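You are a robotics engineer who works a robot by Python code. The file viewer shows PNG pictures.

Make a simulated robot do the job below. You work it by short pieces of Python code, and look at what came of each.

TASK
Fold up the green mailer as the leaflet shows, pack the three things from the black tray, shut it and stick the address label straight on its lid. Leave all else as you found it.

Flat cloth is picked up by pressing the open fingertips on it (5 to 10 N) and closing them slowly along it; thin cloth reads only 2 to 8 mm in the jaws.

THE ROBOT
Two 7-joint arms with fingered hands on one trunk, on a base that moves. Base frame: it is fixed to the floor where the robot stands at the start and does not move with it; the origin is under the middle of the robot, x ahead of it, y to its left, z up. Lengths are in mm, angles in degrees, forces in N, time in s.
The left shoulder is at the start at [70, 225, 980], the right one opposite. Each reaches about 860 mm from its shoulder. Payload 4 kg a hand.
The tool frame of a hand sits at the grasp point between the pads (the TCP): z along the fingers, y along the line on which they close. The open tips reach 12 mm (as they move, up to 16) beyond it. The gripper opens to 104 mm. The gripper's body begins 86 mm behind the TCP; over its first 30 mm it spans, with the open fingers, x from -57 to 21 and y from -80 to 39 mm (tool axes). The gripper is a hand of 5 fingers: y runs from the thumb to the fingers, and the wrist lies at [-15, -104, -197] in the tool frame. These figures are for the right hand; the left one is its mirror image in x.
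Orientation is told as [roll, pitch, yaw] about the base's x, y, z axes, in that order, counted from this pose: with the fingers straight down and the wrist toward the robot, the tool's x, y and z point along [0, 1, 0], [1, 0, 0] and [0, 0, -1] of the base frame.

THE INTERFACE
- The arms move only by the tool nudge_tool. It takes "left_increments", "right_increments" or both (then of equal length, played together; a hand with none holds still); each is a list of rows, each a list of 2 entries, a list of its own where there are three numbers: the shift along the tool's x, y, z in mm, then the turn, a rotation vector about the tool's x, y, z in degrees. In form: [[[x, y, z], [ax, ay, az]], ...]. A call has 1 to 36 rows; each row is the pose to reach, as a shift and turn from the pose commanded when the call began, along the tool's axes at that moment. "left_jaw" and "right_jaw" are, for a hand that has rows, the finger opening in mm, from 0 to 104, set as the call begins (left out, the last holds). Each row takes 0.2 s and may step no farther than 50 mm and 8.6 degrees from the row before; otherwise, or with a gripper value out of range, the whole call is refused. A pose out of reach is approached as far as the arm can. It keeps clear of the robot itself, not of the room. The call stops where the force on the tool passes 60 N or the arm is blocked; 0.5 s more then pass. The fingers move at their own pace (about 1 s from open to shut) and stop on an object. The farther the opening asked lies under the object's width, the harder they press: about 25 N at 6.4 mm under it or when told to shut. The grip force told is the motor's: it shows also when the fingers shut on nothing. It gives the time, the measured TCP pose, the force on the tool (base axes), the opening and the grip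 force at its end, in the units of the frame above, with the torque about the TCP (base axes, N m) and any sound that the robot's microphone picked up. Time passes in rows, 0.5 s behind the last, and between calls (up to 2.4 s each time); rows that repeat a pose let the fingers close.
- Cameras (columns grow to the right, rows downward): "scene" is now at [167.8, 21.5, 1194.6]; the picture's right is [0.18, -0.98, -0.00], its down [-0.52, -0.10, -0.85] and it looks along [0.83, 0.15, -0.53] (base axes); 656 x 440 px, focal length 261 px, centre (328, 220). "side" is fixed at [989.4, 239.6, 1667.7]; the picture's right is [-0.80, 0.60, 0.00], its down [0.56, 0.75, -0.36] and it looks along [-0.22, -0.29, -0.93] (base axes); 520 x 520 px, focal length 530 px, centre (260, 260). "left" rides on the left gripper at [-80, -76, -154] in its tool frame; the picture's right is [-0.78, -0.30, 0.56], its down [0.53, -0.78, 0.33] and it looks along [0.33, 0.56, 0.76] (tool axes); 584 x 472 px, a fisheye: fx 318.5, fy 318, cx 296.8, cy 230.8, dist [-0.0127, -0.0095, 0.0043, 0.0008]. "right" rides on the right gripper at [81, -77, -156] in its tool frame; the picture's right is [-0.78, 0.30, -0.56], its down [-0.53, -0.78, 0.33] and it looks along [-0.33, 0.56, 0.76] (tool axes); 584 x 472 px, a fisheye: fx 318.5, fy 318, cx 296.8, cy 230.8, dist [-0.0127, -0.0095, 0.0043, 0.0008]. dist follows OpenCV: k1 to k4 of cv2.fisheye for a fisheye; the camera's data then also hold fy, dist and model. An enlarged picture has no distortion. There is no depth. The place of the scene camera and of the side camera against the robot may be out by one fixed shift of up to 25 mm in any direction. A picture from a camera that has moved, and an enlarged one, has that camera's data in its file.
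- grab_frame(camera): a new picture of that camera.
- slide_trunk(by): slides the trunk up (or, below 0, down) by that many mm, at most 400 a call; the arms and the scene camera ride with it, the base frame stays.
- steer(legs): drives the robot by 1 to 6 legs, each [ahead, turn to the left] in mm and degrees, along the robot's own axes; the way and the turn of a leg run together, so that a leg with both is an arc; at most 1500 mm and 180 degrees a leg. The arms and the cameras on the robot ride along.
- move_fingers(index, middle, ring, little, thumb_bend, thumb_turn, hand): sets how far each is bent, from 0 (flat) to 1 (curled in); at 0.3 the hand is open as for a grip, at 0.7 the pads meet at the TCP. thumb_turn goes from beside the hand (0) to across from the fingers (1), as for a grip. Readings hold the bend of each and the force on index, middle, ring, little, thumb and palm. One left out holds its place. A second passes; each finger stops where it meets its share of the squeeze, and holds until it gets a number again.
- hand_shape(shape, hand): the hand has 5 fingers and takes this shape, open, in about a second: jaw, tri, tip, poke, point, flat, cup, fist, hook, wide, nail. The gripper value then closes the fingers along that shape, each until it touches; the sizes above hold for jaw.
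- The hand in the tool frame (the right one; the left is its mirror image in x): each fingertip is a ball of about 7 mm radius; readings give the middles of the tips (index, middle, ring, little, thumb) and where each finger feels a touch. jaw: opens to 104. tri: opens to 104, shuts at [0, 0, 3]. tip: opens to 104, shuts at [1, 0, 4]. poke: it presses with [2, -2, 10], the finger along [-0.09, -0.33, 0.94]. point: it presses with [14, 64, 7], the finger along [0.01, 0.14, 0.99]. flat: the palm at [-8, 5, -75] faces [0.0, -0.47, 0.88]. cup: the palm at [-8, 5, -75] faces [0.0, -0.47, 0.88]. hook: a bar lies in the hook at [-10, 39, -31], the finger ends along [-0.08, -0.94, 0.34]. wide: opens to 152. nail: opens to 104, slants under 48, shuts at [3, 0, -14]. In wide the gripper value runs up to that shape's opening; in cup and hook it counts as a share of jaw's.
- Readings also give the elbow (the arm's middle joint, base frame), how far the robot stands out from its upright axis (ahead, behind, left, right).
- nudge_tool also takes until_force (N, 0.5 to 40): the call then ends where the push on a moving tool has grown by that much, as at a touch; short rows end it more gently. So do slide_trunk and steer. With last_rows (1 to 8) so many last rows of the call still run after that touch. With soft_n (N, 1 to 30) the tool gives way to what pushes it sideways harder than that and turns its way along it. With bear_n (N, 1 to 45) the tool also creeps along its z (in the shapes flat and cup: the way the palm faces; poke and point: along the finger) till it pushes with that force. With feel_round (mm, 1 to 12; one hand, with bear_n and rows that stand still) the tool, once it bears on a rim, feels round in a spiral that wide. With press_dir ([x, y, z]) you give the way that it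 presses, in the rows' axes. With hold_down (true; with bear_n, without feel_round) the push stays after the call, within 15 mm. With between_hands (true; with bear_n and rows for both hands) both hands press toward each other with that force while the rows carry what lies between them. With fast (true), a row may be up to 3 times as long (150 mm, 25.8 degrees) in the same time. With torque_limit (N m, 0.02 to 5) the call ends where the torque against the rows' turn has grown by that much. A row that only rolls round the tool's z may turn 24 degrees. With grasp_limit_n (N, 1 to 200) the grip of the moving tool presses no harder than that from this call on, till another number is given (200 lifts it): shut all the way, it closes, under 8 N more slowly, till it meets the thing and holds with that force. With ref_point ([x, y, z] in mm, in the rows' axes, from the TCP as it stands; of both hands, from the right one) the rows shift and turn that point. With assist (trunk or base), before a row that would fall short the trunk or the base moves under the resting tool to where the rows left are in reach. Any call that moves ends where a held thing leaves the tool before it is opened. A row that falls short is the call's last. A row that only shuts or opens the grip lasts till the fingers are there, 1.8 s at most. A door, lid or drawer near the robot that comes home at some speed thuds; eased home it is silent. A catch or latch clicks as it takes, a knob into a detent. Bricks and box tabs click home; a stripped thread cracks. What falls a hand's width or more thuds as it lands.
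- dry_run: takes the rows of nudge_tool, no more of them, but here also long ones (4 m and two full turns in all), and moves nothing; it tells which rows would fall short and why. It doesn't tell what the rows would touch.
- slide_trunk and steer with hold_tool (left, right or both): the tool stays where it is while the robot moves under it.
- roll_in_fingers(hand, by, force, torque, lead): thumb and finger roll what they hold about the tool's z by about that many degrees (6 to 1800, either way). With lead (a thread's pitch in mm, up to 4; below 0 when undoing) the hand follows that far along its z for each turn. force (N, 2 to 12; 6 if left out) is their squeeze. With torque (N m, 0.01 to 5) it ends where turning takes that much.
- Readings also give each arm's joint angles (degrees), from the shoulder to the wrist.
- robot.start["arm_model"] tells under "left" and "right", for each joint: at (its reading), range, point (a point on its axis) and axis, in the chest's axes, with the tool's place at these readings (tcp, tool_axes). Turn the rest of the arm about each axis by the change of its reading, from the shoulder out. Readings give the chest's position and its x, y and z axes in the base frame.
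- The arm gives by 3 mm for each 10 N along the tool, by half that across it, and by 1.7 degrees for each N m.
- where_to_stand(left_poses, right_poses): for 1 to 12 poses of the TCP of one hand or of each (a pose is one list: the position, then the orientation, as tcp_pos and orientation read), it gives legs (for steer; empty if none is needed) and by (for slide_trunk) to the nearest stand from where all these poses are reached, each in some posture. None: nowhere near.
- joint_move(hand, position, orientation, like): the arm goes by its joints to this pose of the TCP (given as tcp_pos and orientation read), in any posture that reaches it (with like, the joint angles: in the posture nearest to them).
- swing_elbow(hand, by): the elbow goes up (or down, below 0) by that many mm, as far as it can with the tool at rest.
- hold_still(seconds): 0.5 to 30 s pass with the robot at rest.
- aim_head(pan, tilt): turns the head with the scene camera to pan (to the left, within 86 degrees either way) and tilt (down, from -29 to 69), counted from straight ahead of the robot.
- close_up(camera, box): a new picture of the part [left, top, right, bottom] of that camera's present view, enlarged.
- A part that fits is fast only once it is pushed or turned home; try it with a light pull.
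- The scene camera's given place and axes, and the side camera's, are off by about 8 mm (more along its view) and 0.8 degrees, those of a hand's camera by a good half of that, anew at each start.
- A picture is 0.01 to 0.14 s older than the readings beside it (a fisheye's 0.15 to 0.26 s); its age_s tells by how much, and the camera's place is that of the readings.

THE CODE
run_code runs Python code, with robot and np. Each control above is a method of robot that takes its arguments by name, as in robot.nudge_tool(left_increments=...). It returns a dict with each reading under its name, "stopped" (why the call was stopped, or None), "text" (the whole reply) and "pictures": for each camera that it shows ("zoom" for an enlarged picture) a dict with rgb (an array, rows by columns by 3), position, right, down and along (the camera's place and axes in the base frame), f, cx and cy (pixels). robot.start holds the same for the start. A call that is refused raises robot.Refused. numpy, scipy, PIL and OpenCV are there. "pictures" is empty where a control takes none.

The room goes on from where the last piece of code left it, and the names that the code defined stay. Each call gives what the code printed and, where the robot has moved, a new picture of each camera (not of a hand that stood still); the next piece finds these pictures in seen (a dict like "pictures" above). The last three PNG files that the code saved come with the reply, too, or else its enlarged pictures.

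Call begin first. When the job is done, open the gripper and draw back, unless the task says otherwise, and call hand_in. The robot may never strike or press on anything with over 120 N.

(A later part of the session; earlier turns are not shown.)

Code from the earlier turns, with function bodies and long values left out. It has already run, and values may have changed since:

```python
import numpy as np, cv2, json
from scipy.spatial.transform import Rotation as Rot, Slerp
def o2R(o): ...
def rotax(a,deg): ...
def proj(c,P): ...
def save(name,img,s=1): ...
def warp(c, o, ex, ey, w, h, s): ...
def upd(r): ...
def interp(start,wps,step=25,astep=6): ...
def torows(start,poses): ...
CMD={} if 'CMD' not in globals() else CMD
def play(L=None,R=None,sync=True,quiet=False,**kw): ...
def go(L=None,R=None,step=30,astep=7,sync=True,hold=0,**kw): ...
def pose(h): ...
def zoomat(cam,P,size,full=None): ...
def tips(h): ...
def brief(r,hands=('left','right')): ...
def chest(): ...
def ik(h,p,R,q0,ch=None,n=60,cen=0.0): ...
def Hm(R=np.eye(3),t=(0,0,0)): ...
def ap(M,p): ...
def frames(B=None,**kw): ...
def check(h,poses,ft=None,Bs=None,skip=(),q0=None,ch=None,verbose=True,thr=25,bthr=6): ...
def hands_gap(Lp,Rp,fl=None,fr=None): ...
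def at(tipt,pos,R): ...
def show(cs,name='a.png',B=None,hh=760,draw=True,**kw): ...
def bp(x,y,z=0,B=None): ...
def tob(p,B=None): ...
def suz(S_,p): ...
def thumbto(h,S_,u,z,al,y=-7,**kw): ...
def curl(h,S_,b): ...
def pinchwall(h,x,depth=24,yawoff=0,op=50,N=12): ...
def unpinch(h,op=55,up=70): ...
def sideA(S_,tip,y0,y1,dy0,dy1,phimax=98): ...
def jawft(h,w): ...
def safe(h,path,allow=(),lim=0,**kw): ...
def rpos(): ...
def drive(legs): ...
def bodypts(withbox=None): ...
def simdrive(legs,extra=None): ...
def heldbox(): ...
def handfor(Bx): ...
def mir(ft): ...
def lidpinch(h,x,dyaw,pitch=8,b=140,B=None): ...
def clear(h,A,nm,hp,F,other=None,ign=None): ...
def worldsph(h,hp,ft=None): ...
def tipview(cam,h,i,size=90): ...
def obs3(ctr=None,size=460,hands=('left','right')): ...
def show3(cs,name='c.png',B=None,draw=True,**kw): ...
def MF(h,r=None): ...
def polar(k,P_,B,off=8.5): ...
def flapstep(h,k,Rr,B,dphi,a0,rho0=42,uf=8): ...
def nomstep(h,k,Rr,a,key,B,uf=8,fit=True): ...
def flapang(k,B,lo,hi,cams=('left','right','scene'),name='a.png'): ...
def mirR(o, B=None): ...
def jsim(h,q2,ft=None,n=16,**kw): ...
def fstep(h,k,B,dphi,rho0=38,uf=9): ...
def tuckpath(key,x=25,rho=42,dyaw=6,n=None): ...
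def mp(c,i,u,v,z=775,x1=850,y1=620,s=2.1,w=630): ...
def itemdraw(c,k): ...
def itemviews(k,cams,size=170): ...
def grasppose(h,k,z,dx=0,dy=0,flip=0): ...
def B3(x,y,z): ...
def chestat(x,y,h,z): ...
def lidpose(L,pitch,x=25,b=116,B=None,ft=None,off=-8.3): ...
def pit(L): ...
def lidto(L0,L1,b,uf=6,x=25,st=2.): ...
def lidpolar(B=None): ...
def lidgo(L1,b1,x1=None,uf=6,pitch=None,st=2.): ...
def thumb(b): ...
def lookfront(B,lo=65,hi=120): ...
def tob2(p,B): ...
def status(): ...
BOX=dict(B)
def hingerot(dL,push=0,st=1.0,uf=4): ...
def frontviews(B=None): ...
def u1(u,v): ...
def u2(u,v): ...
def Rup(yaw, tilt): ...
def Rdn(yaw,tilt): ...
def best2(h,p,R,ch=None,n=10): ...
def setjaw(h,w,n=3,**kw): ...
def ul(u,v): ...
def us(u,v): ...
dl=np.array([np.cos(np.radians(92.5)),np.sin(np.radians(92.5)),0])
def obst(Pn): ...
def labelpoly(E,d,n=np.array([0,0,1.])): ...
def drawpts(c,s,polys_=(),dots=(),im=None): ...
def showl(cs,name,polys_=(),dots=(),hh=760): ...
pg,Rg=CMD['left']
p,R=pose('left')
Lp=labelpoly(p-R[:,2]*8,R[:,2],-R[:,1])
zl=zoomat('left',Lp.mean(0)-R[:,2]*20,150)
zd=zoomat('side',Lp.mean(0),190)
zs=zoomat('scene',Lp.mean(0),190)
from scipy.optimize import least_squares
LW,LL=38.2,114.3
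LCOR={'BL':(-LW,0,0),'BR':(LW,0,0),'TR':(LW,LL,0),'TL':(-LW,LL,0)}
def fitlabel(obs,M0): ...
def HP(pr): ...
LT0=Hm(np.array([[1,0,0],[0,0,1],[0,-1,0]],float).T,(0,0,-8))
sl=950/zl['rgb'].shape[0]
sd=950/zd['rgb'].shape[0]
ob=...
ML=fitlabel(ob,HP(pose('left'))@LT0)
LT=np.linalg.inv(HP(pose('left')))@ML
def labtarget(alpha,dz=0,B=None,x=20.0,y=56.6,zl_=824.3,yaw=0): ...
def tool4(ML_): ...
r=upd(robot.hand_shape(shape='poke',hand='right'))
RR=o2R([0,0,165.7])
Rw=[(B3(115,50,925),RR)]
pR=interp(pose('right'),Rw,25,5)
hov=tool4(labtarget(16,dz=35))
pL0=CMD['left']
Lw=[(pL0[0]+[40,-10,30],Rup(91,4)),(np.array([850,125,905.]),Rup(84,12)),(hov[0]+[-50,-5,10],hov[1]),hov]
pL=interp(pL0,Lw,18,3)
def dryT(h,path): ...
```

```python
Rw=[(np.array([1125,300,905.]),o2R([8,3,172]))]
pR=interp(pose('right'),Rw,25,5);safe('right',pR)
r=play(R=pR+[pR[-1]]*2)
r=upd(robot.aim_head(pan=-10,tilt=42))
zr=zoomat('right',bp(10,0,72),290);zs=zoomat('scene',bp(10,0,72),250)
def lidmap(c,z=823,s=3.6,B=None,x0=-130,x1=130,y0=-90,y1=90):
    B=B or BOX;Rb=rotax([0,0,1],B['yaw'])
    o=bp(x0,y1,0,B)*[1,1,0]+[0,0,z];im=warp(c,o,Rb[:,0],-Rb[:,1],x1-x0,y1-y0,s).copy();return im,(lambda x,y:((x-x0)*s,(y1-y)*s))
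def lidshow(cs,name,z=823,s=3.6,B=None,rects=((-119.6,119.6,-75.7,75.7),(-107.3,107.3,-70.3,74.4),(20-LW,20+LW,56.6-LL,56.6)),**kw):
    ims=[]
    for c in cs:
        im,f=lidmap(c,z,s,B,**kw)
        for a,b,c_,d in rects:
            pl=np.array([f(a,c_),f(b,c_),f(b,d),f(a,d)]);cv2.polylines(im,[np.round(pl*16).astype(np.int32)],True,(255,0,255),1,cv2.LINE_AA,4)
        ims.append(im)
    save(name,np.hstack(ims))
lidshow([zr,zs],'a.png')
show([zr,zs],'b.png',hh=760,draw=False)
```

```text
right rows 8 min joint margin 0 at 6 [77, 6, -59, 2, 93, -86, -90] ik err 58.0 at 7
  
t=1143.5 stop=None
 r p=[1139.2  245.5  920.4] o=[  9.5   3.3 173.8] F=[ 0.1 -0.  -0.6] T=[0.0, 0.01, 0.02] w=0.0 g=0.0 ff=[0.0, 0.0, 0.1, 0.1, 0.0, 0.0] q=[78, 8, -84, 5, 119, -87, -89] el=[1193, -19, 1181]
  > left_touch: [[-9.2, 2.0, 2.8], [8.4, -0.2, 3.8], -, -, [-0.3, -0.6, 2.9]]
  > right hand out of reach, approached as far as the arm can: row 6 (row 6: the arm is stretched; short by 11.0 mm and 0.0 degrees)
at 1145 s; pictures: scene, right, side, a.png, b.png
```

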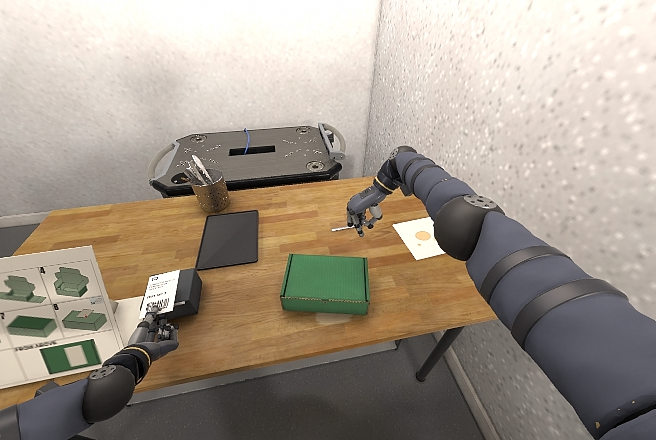

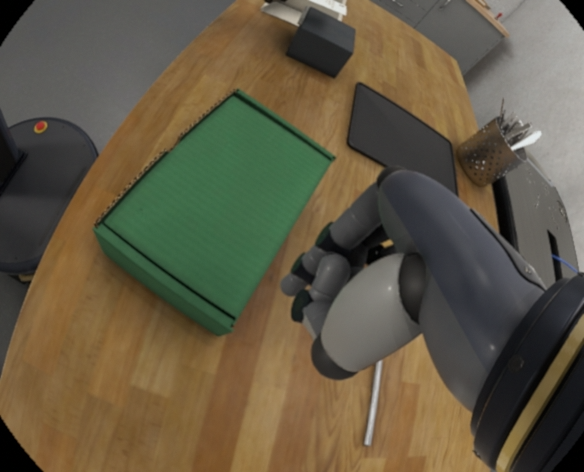

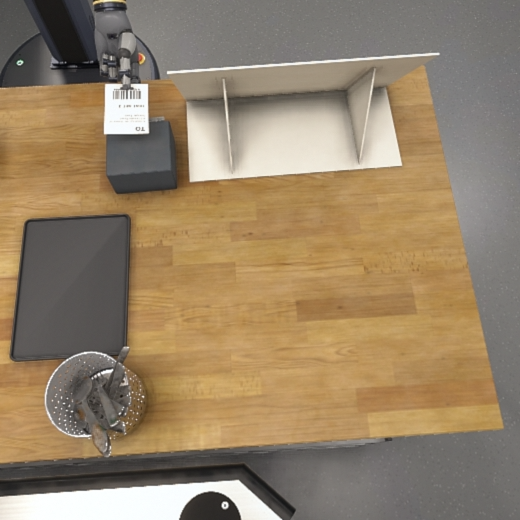

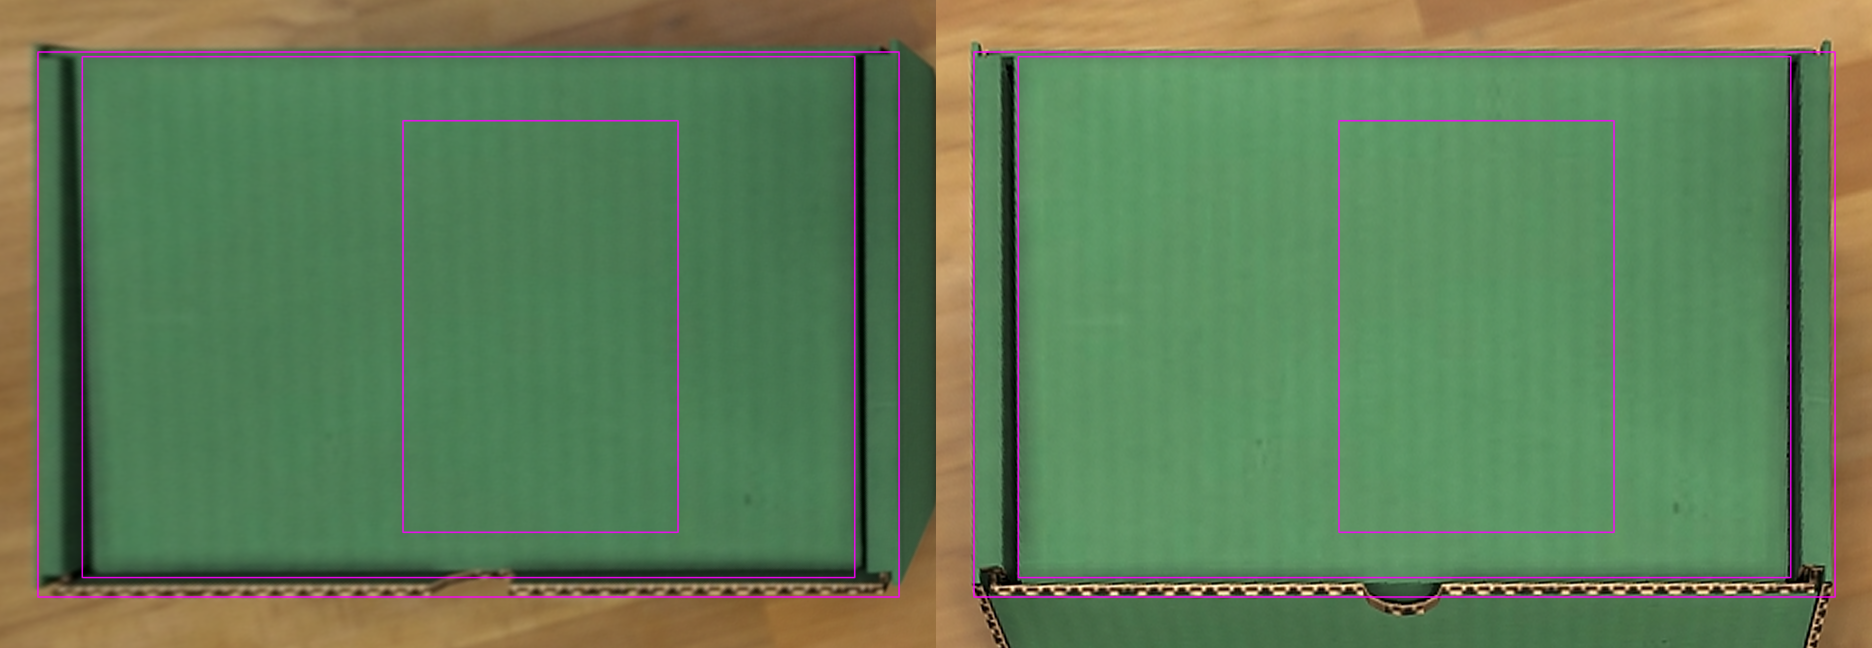

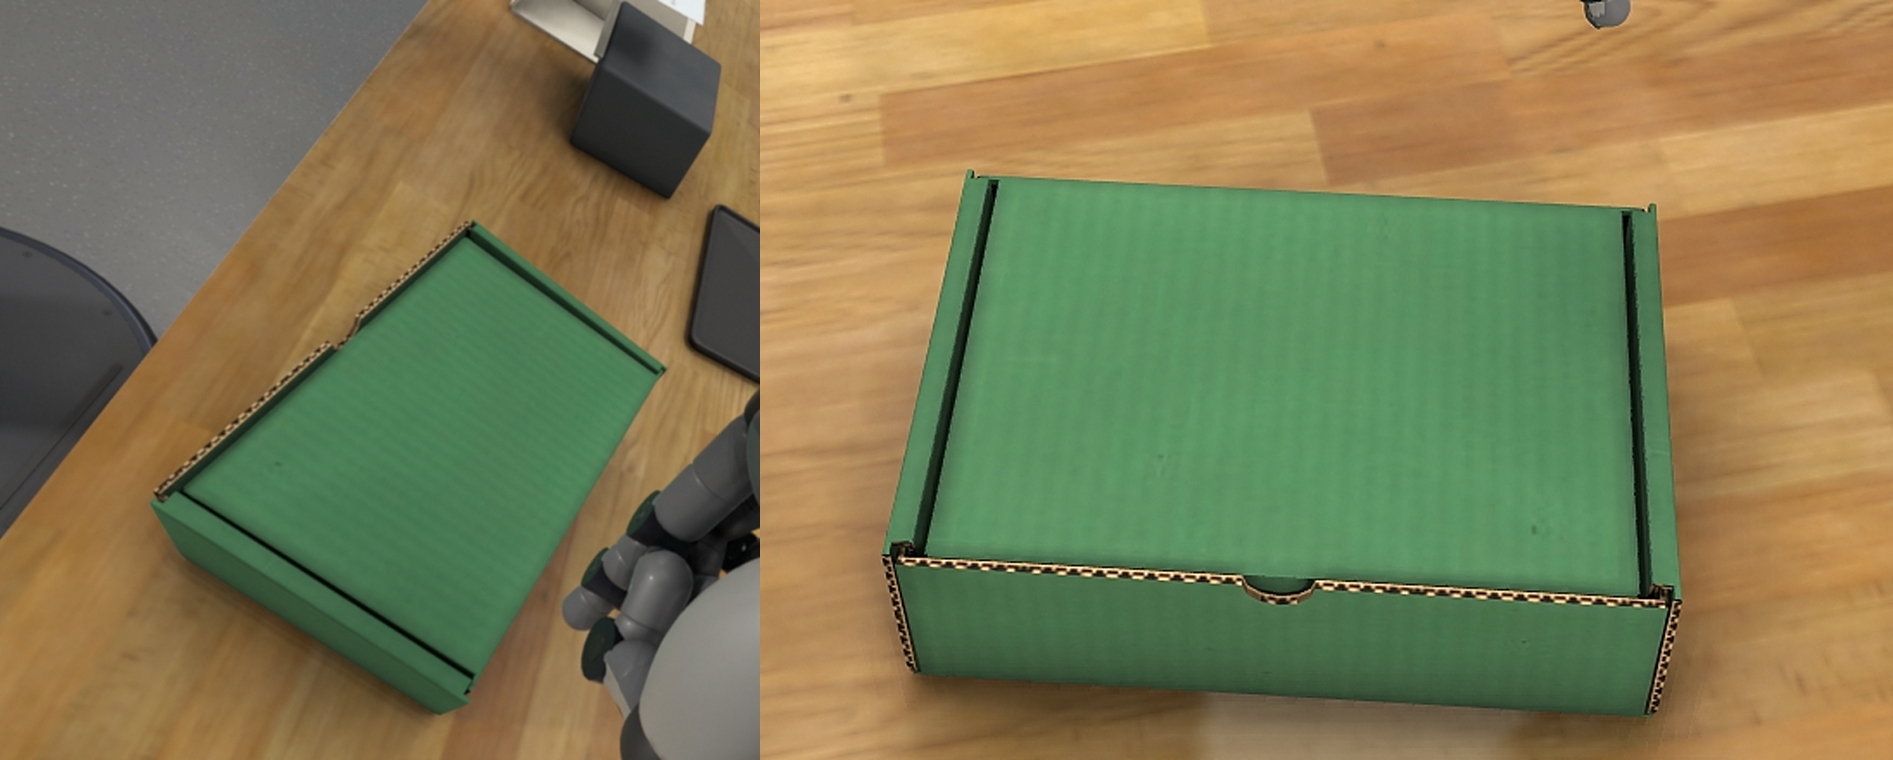

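```python
BOX.update(x=1026.0,y=188.2,yaw=-14.3)
print(chest()[0],pose('left')[0])
PK=np.array([2.3,4.5,4.4])  # poke tip ball centre
tack=B3(20,47,824.3+3+7)
plc=tool4(labtarget(16))
for yb in (-407,-350):
  ch=chestat(932,yb,89.3,chest()[0][2])
  print('left',ik('left',*plc,[50,5,-89,85,14,-72,-103],ch,cen=0.3)[:3])
  for yaw in (120,135,150,165):
    for pit in (0,-12):
        R=o2R([0,pit,yaw]);pp=at(PK,tack,R)
        q,e,m,pts=ik('right',*pp,[70,44,-77,72,111,-76,-62],ch,cen=0.3)
        print(yb,yaw,pit,np.round(q).astype(int),'e%.1f m%.0f'%(e,m),hands_gap([plc],[pp]))
```

```text
[ 932.8 -405.9 1249.1] [609.3 129.8 869.7]
left (array([  55.8,    3.9,  -91.8,   84.9,   22.3,  -73.4, -103.5]), np.float64(6.696408581335578e-07), np.float64(26.929421614014366))
-407 120 0 [ 55  31 -71  76  52 -46  15] e0.0 m54 (40, 0, 'wrist', 'cam')
-407 120 -12 [ 48  35 -68  82  41 -34  21] e0.0 m58 (8, 0, 'wrist', 'cam')
-407 135 0 [ 55  30 -68  70  69 -46 -13] e0.0 m53 (46, 0, 'wrist', 'cam')
-407 135 -12 [ 49  35 -65  75  73 -33 -19] e0.0 m58 (33, 0, 'wrist', 'cam')
-407 150 0 [ 54  26 -62  61  81 -53 -41] e0.0 m49 (66, 0, 'wrist', 'cam')
-407 150 -12 [ 46  28 -51  64  87 -49 -53] e0.0 m51 (68, 0, 'thumb', 'thumb')
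-407 165 0 [ 56  21 -57  50  87 -64 -63] e0.0 m44 (72, 0, 'thumb', 'index')
-407 165 -12 [ 49  21 -44  49  91 -64 -75] e0.0 m44 (72, 0, 'thumb', 'index')
left (array([ 51.8,   4.9, -93.1,  94.3,  17.3, -81. , -99. ]), np.float64(7.6134343984106e-07), np.float64(27.927247773470118))
-350 120 0 [ 50  38 -71  91  44 -49  25] e0.0 m53 (40, 0, 'wrist', 'cam')
-350 120 -12 [ 41  41 -66  96  32 -38  30] e0.0 m48 (8, 0, 'wrist', 'cam')
-350 135 0 [ 51  38 -70  86  61 -46  -1] e0.0 m58 (46, 0, 'wrist', 'cam')
-350 135 -12 [ 46  42 -68  89  61 -31  -4] e0.0 m55 (33, 0, 'wrist', 'cam')
-350 150 0 [ 51  35 -66  79  77 -50 -29] e0.0 m58 (66, 0, 'wrist', 'cam')
-350 150 -12 [ 42  38 -57  81  85 -42 -42] e0.0 m61 (68, 0, 'thumb', 'thumb')
-350 165 0 [ 51  31 -61  71  86 -59 -52] e0.0 m54 (72, 0, 'thumb', 'index')
-350 165 -12 [ 42  31 -48  70  92 -59 -65] e0.0 m54 (72, 0, 'thumb', 'index')
at 1145 s; pictures: none, as the robot has not moved
```

```python
RR=o2R([0,-6,160])
CMD.pop('right',None)
Rw=[at(PK,B3(100,60,905),RR)]
pR=interp(pose('right'),Rw,15,4);safe('right',pR)
r=play(R=pR+[pR[-1]])
hov=tool4(labtarget(16,dz=35))
pL0=CMD['left']
Lw=[(pL0[0]+[40,-10,30],Rup(91,4)),(np.array([850,125,905.]),Rup(84,12)),(hov[0]+[-50,-5,10],hov[1]),hov]
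pL=interp(pL0,Lw,15,2.5)
safe('left',pL);print(hands_gap(pL,[pose('right')]),len(pL))
r=play(L=pL+[pL[-1]]*2,sync=False)
MLe=HP(pose('left'))@LT;Lp=ap(MLe,list(LCOR.values()))
zl=zoomat('left',Lp.mean(0)-[0,20,10],170);zr=zoomat('right',Lp.mean(0),200);zs=zoomat('scene',Lp.mean(0),200)
print(showl([zl,zr],'a.png',[Lp],[],hh=950));showl([zs],'b.png',[Lp])
```

```text
right rows 5 min joint margin 0 at 0 [80, -23, -88, 2, 111, -115, -160] ik err 651.3 at 4
  
t=1146.4 stop=None
 r p=[1143.8  219.8  908.2] o=[ -0.2  -5.9 159.6] F=[0.5 0.7 0.2] T=[-0.02, 0.01, 0.02] w=0.0 g=0.0 ff=[0.0, 0.1, 0.1, 0.0, 0.0, 0.0] q=[69, 40, -81, 64, 117, -53, -64] el=[1364, -97, 1162]
  > left_touch: [[-9.0, 2.0, 3.0], [8.8, 0.2, 2.8], -, -, [0.4, 0.6, 2.1]]
left rows 32 min joint margin 24 at 7 [38, 56, -75, 120, 4, -64, -100] ik err 0.0 at 31
  
(113, 31, 'thumb', 'index') 32
t=1153.5 stop=None
 l p=[1035.5  140.3  889.7] o=[  -1.    72.1 -105.4] F=[-0.9 -0.8 -0.1] T=[0.0, 0.01, 0.01] w=0.0 g=6.4 ff=[3.0, 2.8, 0.0, 0.0, 5.8, 0.1] q=[53, 5, -84, 89, 20, -79, -109] el=[706, -70, 1051]
  > left_mean force: [0.14, 0.26, 0.04]
  > left_touch: [[-10.1, 0.5, 3.3], [9.2, -0.2, 2.8], -, -, [0.1, -0.8, 2.4]]
  > right_mean force: [0.22, 0.03, 0.2]
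950
at 1154 s; pictures: scene, right, left, side, a.png, b.png
```

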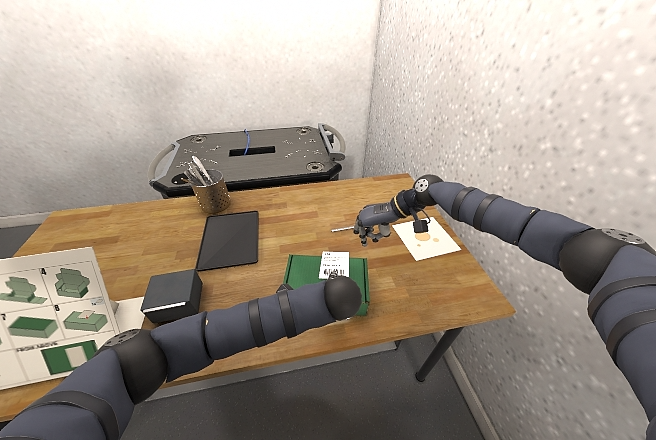

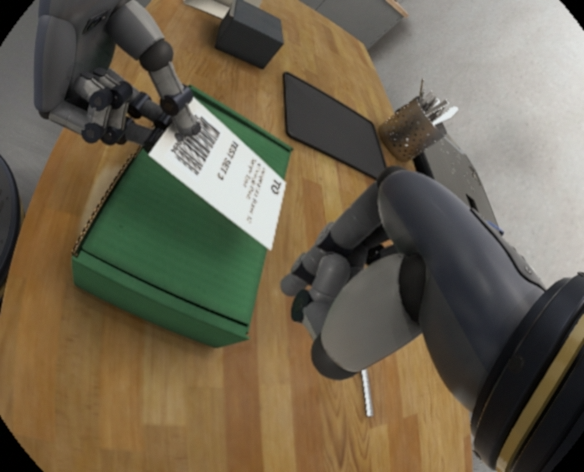

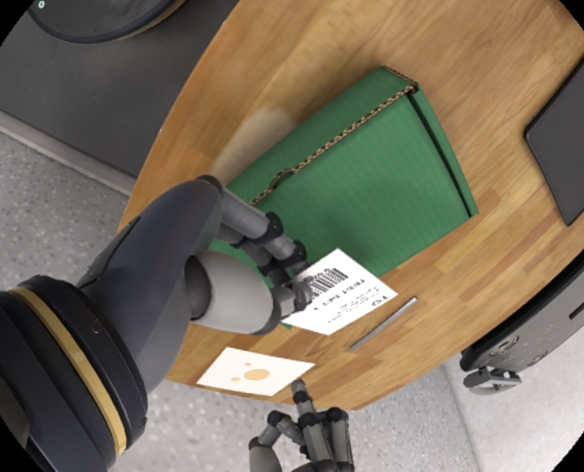

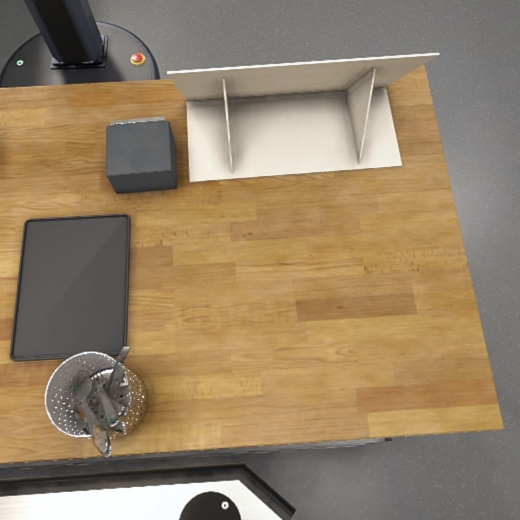

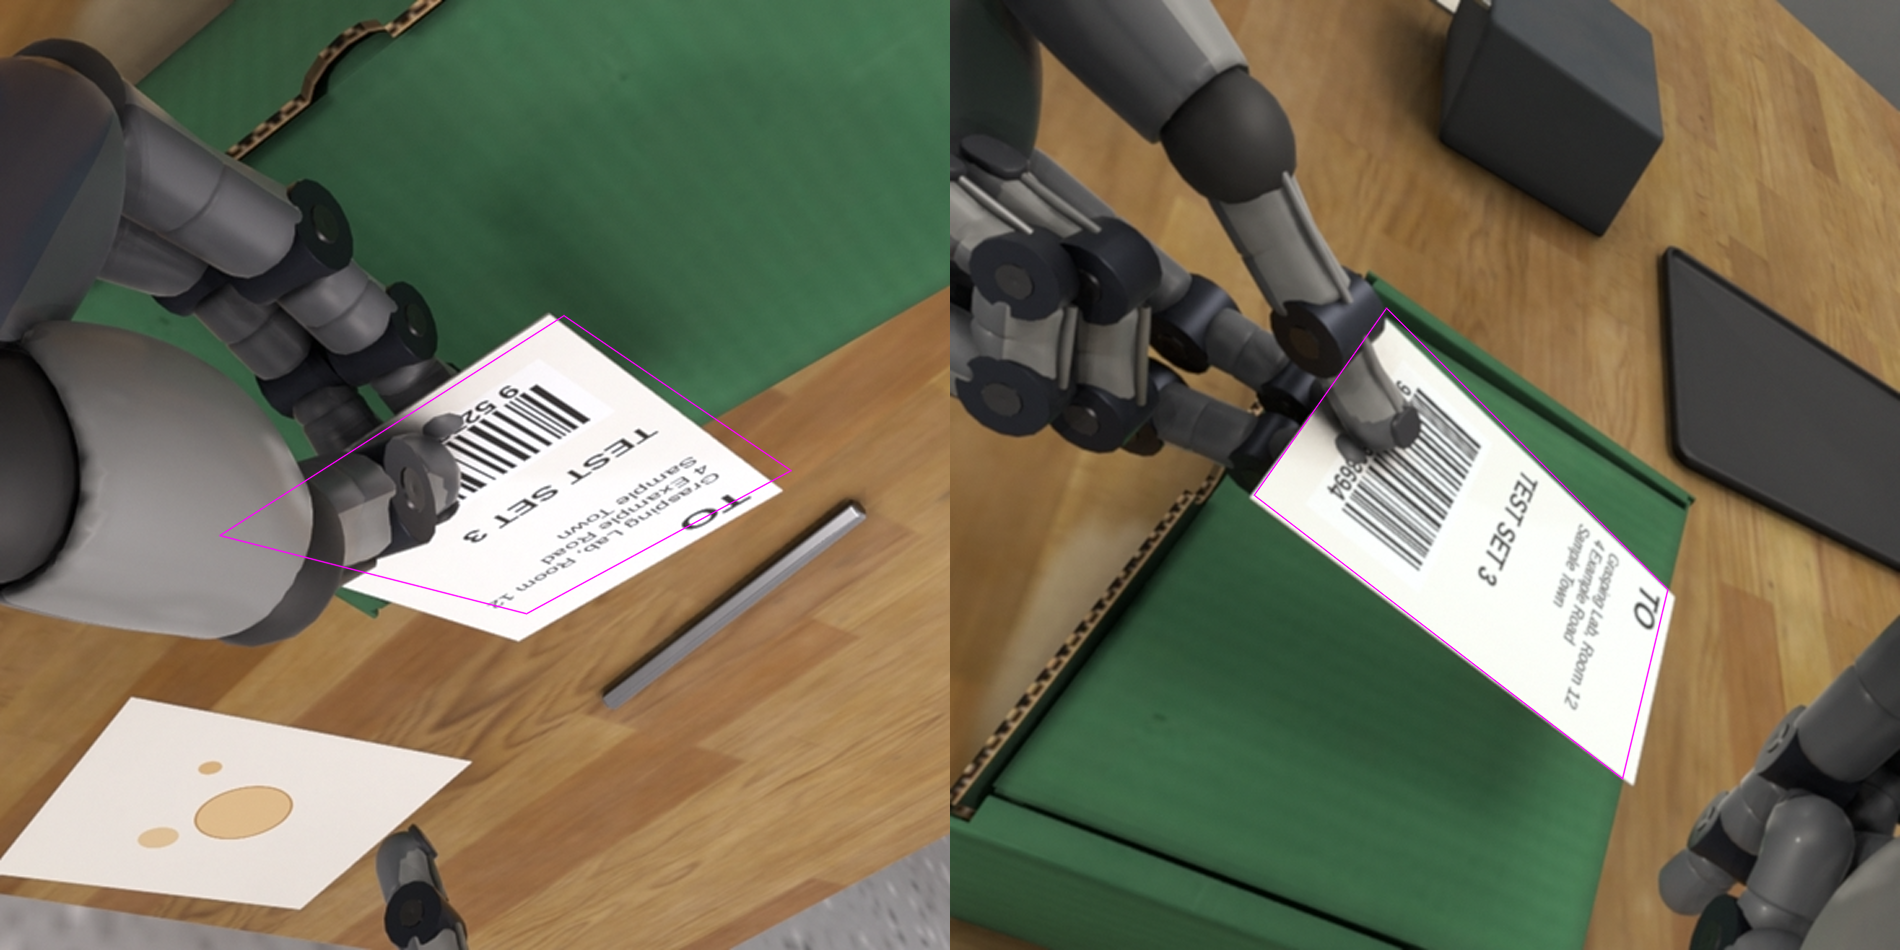

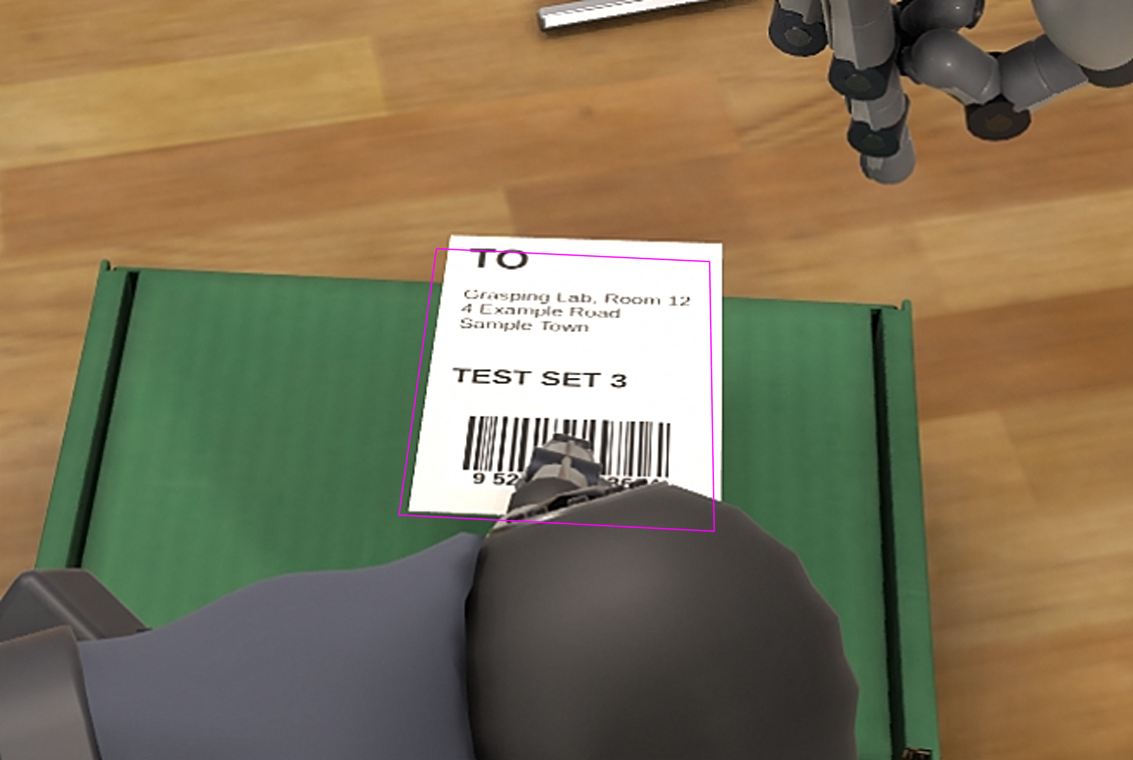

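```python
def lobs(c,hh,off,pts): return [(c,(np.array(u,float)-[off,0])/(hh/c['rgb'].shape[0]),k) for k,u in pts.items()]
ol=lobs(zl,950,0,{'BL':(549,314),'TL':(782,490),'TR':(519,641)})
or_=lobs(zr,950,950,{'BL':(1386,318),'BR':(1250,496),'TR':(1634,785),'TL':(1675,596)})
os_=lobs(zs,760,0,{'TL':(451,235),'TR':(722,244),'BL':(409,511)})
def lrep(M):
    Mb=np.linalg.inv(frames()['base'])@M;e=Rot.from_matrix(Mb[:3,:3]).as_euler('yxz',degrees=True)
    print('  roll %.1f pitch %.1f yaw %.1f'%tuple(e),{k:np.round(ap(Mb,v)+[0,0,751.3],1).tolist() for k,v in LCOR.items()})
for o in (ol+or_+os_,ol+or_,or_,or_+os_):
    M=fitlabel(o,MLe);lrep(M)
lrep(MLe)
```

```text
dx [ 2.   0.4  0.2  2.1 -1.9 -1. ] res [ 0.9  0.9  0.5  0.5  0.5  0.2 -0.3 -0.1  0.4  0.3 -0.1 -0.1  0.1  0.1  0.   0.8  0.8  0.6 -0.3  1.2]
  roll -2.2 pitch -13.4 yaw -0.9 {'BL': [-15.9, -51.8, 889.1], 'BR': [60.5, -52.3, 892.0], 'TR': [62.2, 58.9, 865.6], 'TL': [-14.2, 59.4, 862.6]}
dx [ 1.9  0.2 -0.2  2.2 -2.1 -1.2] res [ 0.7  0.4  0.2  0.2  0.2  0.1 -0.7  0.1  0.1  0.1 -0.3 -0.1 -0.3  0.3]
  roll -2.5 pitch -13.2 yaw -1.0 {'BL': [-16.0, -52.0, 888.6], 'BR': [60.3, -52.6, 891.8], 'TR': [62.3, 58.6, 865.6], 'TL': [-14.1, 59.2, 862.4]}
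dx [ 1.7  0.3  0.   2.3 -1.8 -1.2] res [-0.3 -0.1  0.2  0.  -0.2 -0.1  0.2  0.2]
  roll -2.2 pitch -13.2 yaw -1.1 {'BL': [-16.2, -51.8, 888.9], 'BR': [60.2, -52.6, 891.8], 'TR': [62.3, 58.7, 865.7], 'TL': [-14.0, 59.5, 862.8]}
dx [ 2.2  0.4  0.7  2.1 -1.6 -0.9] res [ 0.1 -0.5  0.7  0.4  0.1 -0.1  0.5 -0.1 -0.   0.3  0.8  0.4 -0.2  0.7]
  roll -1.9 pitch -13.4 yaw -0.8 {'BL': [-15.8, -51.6, 889.7], 'BR': [60.6, -52.1, 892.2], 'TR': [62.1, 59.1, 865.6], 'TL': [-14.3, 59.5, 863.2]}
  roll -0.1 pitch -15.5 yaw 0.1 {'BL': [-18.0, -52.6, 890.3], 'BR': [58.4, -52.4, 890.5], 'TR': [58.2, 57.8, 859.9], 'TL': [-18.2, 57.6, 859.8]}
at 1154 s; pictures: none, as the robot has not moved
```

```python
M=fitlabel(ol+or_+os_,MLe)
# in-hand pose relative to the commanded hand pose (takes out the arm's small offset too)
LT=np.linalg.inv(HP(CMD['left']))@M
AL=14.5
t0=tool4(labtarget(AL,dz=0));check('left',[t0],bthr=14)
t1=tool4(labtarget(AL,dz=7))
pL=interp(CMD['left'],[t1],6,1.5)
pR=interp(CMD['right'],[at(PK,B3(62,62,872),RR)],10,3)
print(hands_gap(pL,pR))
r=play(L=pL+[pL[-1]]*2,R=pR,sync=False)
def lview(sz=170):
    global zl,zr,zs,MLe,Lp
    MLe=HP(CMD['left'])@LT;Lp=ap(MLe,list(LCOR.values()))
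    zl=zoomat('left',Lp.mean(0)-[0,20,10],sz);zr=zoomat('right',Lp.mean(0)-[0,15,0],sz+30);zs=zoomat('scene',Lp.mean(0),sz+30)
    showl([zl,zr],'a.png',[Lp],[],hh=950);showl([zs],'b.png',[Lp])
lview()
```

```text
dx [ 2.   0.4  0.2  2.1 -1.9 -1. ] res [ 0.9  0.9  0.5  0.5  0.5  0.2 -0.3 -0.1  0.4  0.3 -0.1 -0.1  0.1  0.1  0.   0.8  0.8  0.6 -0.3  1.2]
left rows 1 min joint margin 27 at 0 [53, 4, -89, 84, 21, -76, -107] ik err 0.0 at 0
  fw-index 13@0; fw-middle 4@0; lid-middle 7@0; tuck-middle 7@0
(100, 5, 'thumb', 'index')
t=1155.2 stop=None
 l p=[1031.8  138.6  858.1] o=[  -8.2   70.7 -112.1] F=[-0.1  0.3 -0.8] T=[-0.0, -0.01, 0.01] w=0.0 g=7.1 ff=[3.1, 2.7, 0.0, 0.1, 5.8, 0.1] q=[51, 4, -86, 85, 18, -78, -109] el=[710, -71, 1046]
 r p=[1105.7  231.4  873.5] o=[ -0.1  -6.  159.8] F=[-0.7  0.4 -0.1] T=[0.01, -0.01, 0.0] w=0.0 g=0.0 ff=[0.0, 0.0, 0.1, 0.0, 0.0, 0.0] q=[67, 33, -82, 57, 116, -50, -66] el=[1326, -79, 1143]
  > left_mean force: [0.1, 0.27, 0.01]
  > left_touch: [[-8.9, 0.8, 4.0], [9.2, -0.2, 2.9], -, -, [0.1, 0.2, 2.7]]
  > right_mean force: [0.23, -0.03, 0.08]
at 1155 s; pictures: scene, right, left, side, a.png, b.png
```

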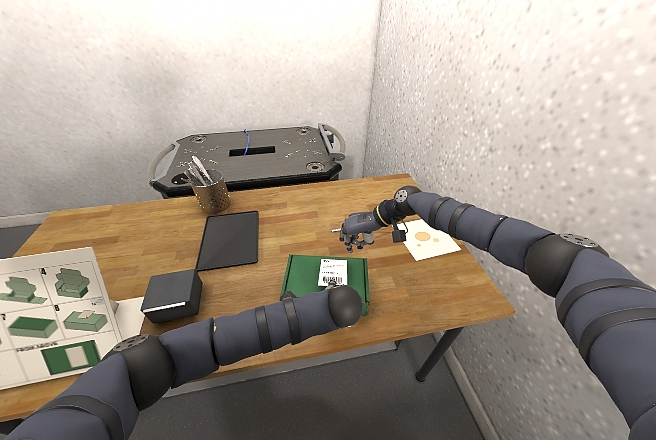

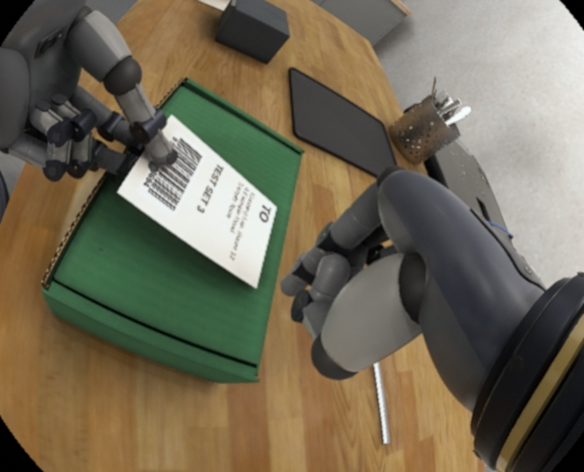

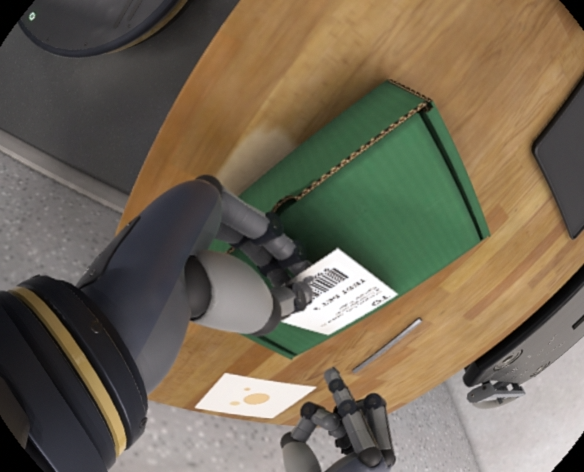

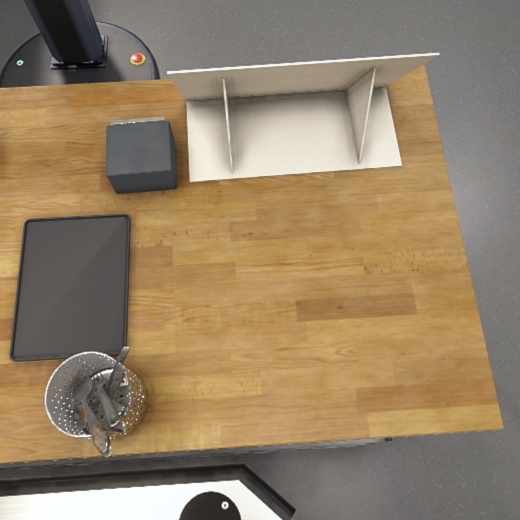

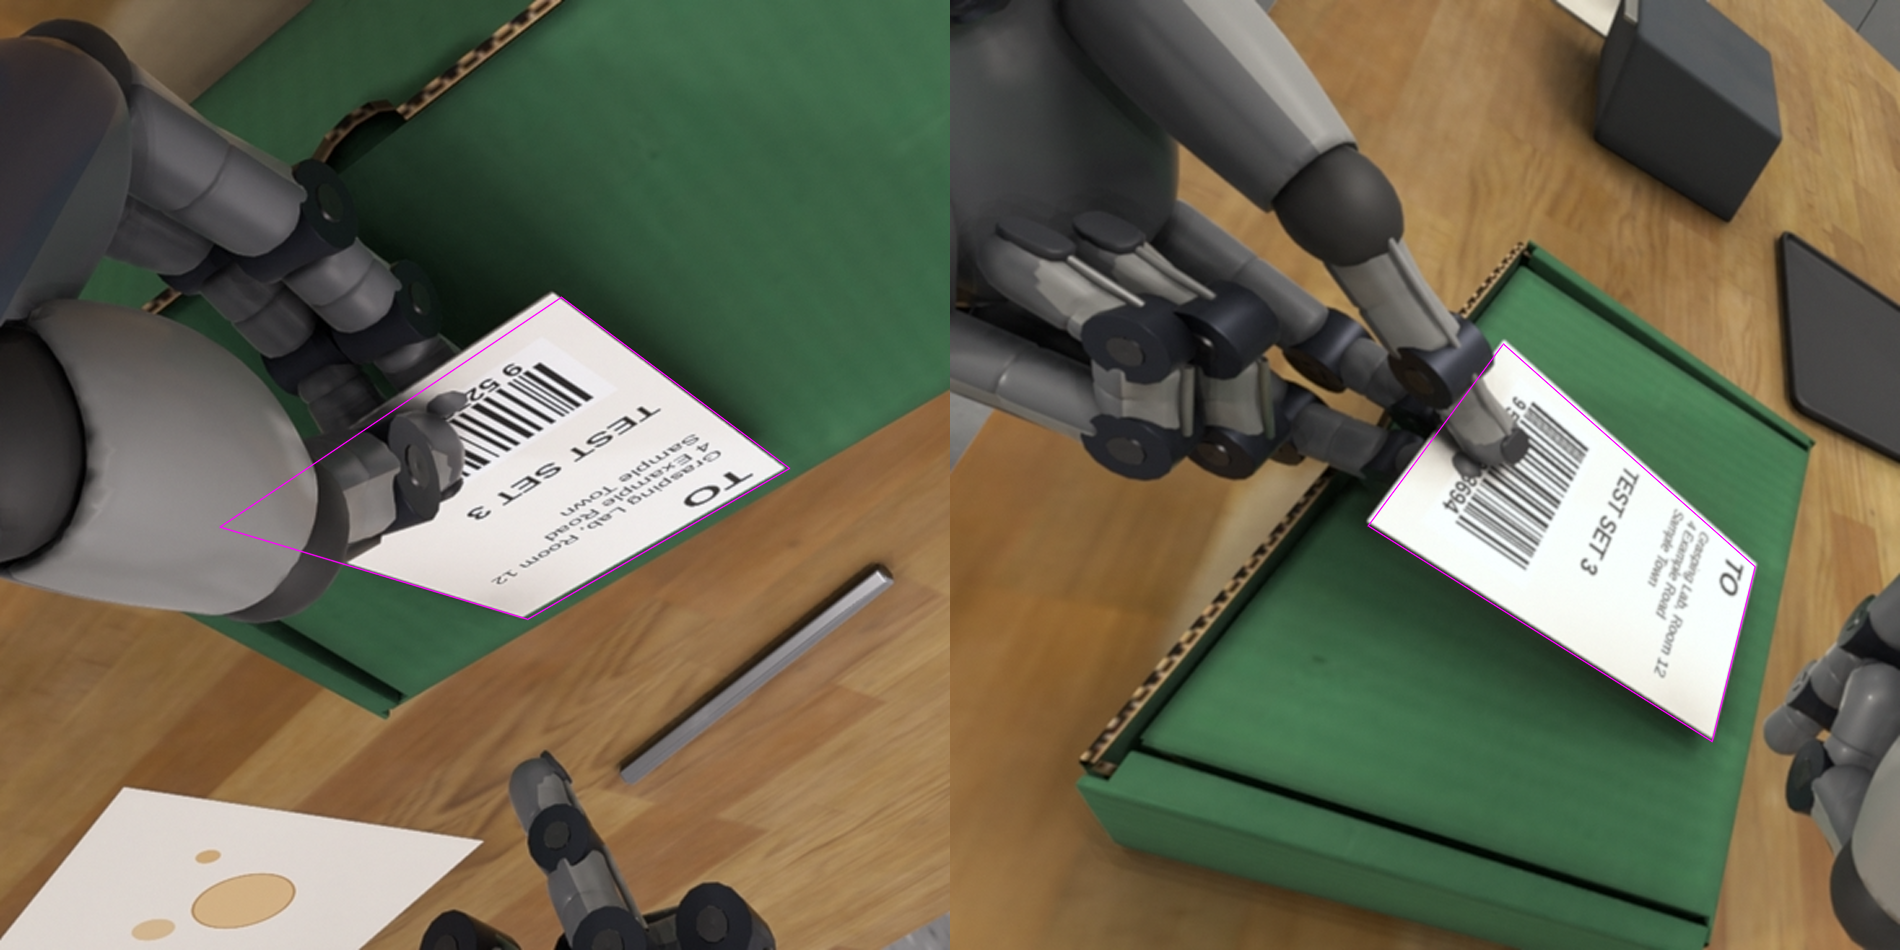

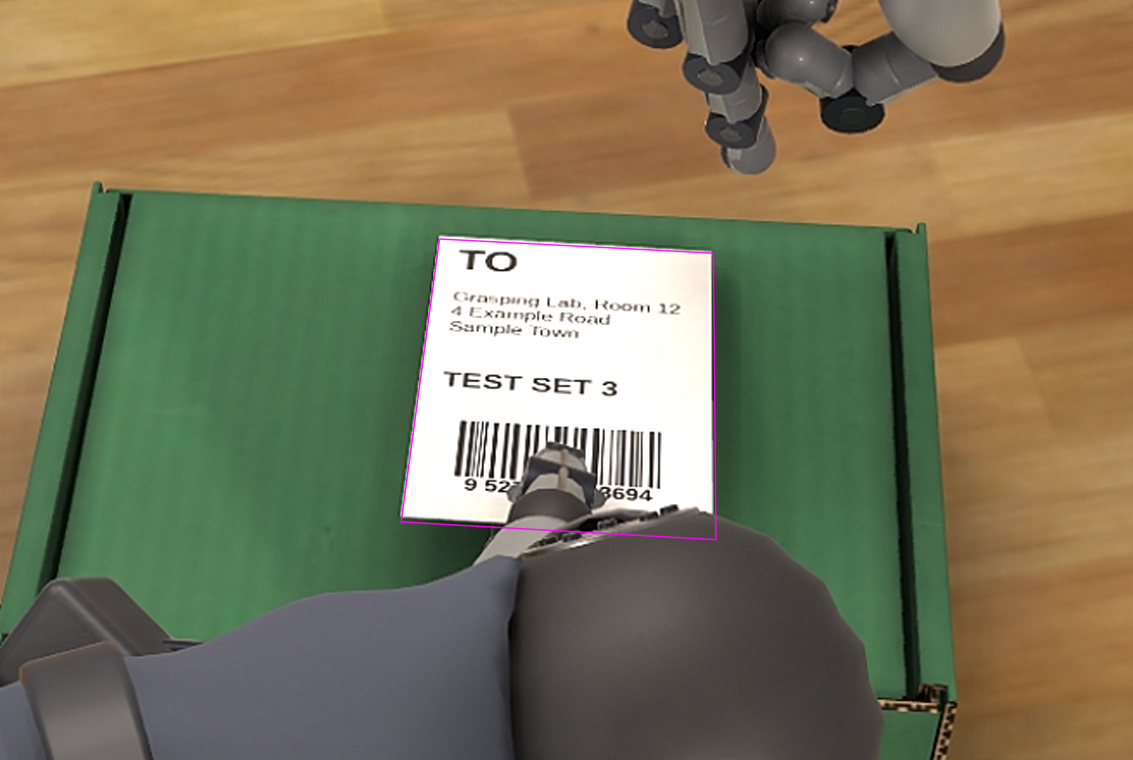

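```python
t0=tool4(labtarget(AL,dz=-0.3))
pL=interp(CMD['left'],[t0],2,1)
pR=interp(CMD['right'],[at(PK,B3(20,49.5,850),RR)],10,3)
print(hands_gap(pL,pR))
r=play(L=pL+[pL[-1]]*3,R=pR+[pR[-1]]*2,sync=False)
print(tob(tips('right')[0])+[0,0,751.3])
for z in (840,836,834.5,833.5,832.5,831.5,830.5):
    r=go(R=[at(PK,B3(20,49.5,z),RR)],step=4,sync=False,hold=2,quiet=True)
    f=r['right_finger forces'][0]
    print(z,np.round(tob(tips('right')[0])+[0,0,751.3],1),f,MF('right'),r['left_finger forces'],MF('left'),r['stopped'])
    if f>0.8 or r['stopped']: break
lview()
```

```text
(78, 4, 'thumb', 'index')
t=1156.9 stop=None
 l p=[1033.2  138.7  853.5] o=[  -8.1   70.7 -112. ] F=[-0.2 -0.1 -0.3] T=[0.01, -0.01, 0.01] w=0.0 g=7.4 ff=[3.1, 2.7, 0.0, 0.0, 5.8, 0.0] q=[51, 4, -86, 84, 18, -77, -109] el=[711, -76, 1047]
 r p=[1064.   229.6  853.9] o=[ -0.1  -6.  159.8] F=[ 0.1 -0.7  0.5] T=[-0.02, -0.01, -0.01] w=0.0 g=0.1 ff=[0.0, 0.1, 0.1, 0.0, 0.0, 0.0] q=[66, 29, -84, 56, 115, -46, -63] el=[1307, -69, 1132]
  > left_mean force: [-0.23, 0.16, -0.01]
  > left_touch: [[-9.2, 0.9, 3.3], [8.2, 0.0, 2.5], -, -, [0.0, 0.8, 3.5]]
  > right_mean force: [-0.32, 0.06, -0.08]
[ 24.8  48.1 851.5]
840 [ 22.5  50.4 840.6] 0.2 [-0.2  0.3  0.1] [3.1, 2.7, 0.0, 0.0, 5.8, 0.0] [ 0.3 -0.2 -0.4] None
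836 [ 24.3  48.3 835.7] 0.0 [0.4 0.3 0.1] [3.1, 2.7, 0.1, 0.0, 5.8, 0.0] [-0.   0.1 -0.5] None
834.5 [ 25.5  48.5 834.5] 0.7 [-0.1  0.1  0.4] [3.2, 2.7, 0.0, 0.1, 5.7, 0.0] [-0.2 -0.3 -0.2] None
833.5 [ 22.2  48.8 834.2] 3.2 [0.8 0.6 2.6] [3.2, 2.7, 0.1, 0.0, 5.7, 0.0] [-0.2 -0.1 -0.3] None
at 1161 s; pictures: scene, right, left, side, a.png, b.png
```

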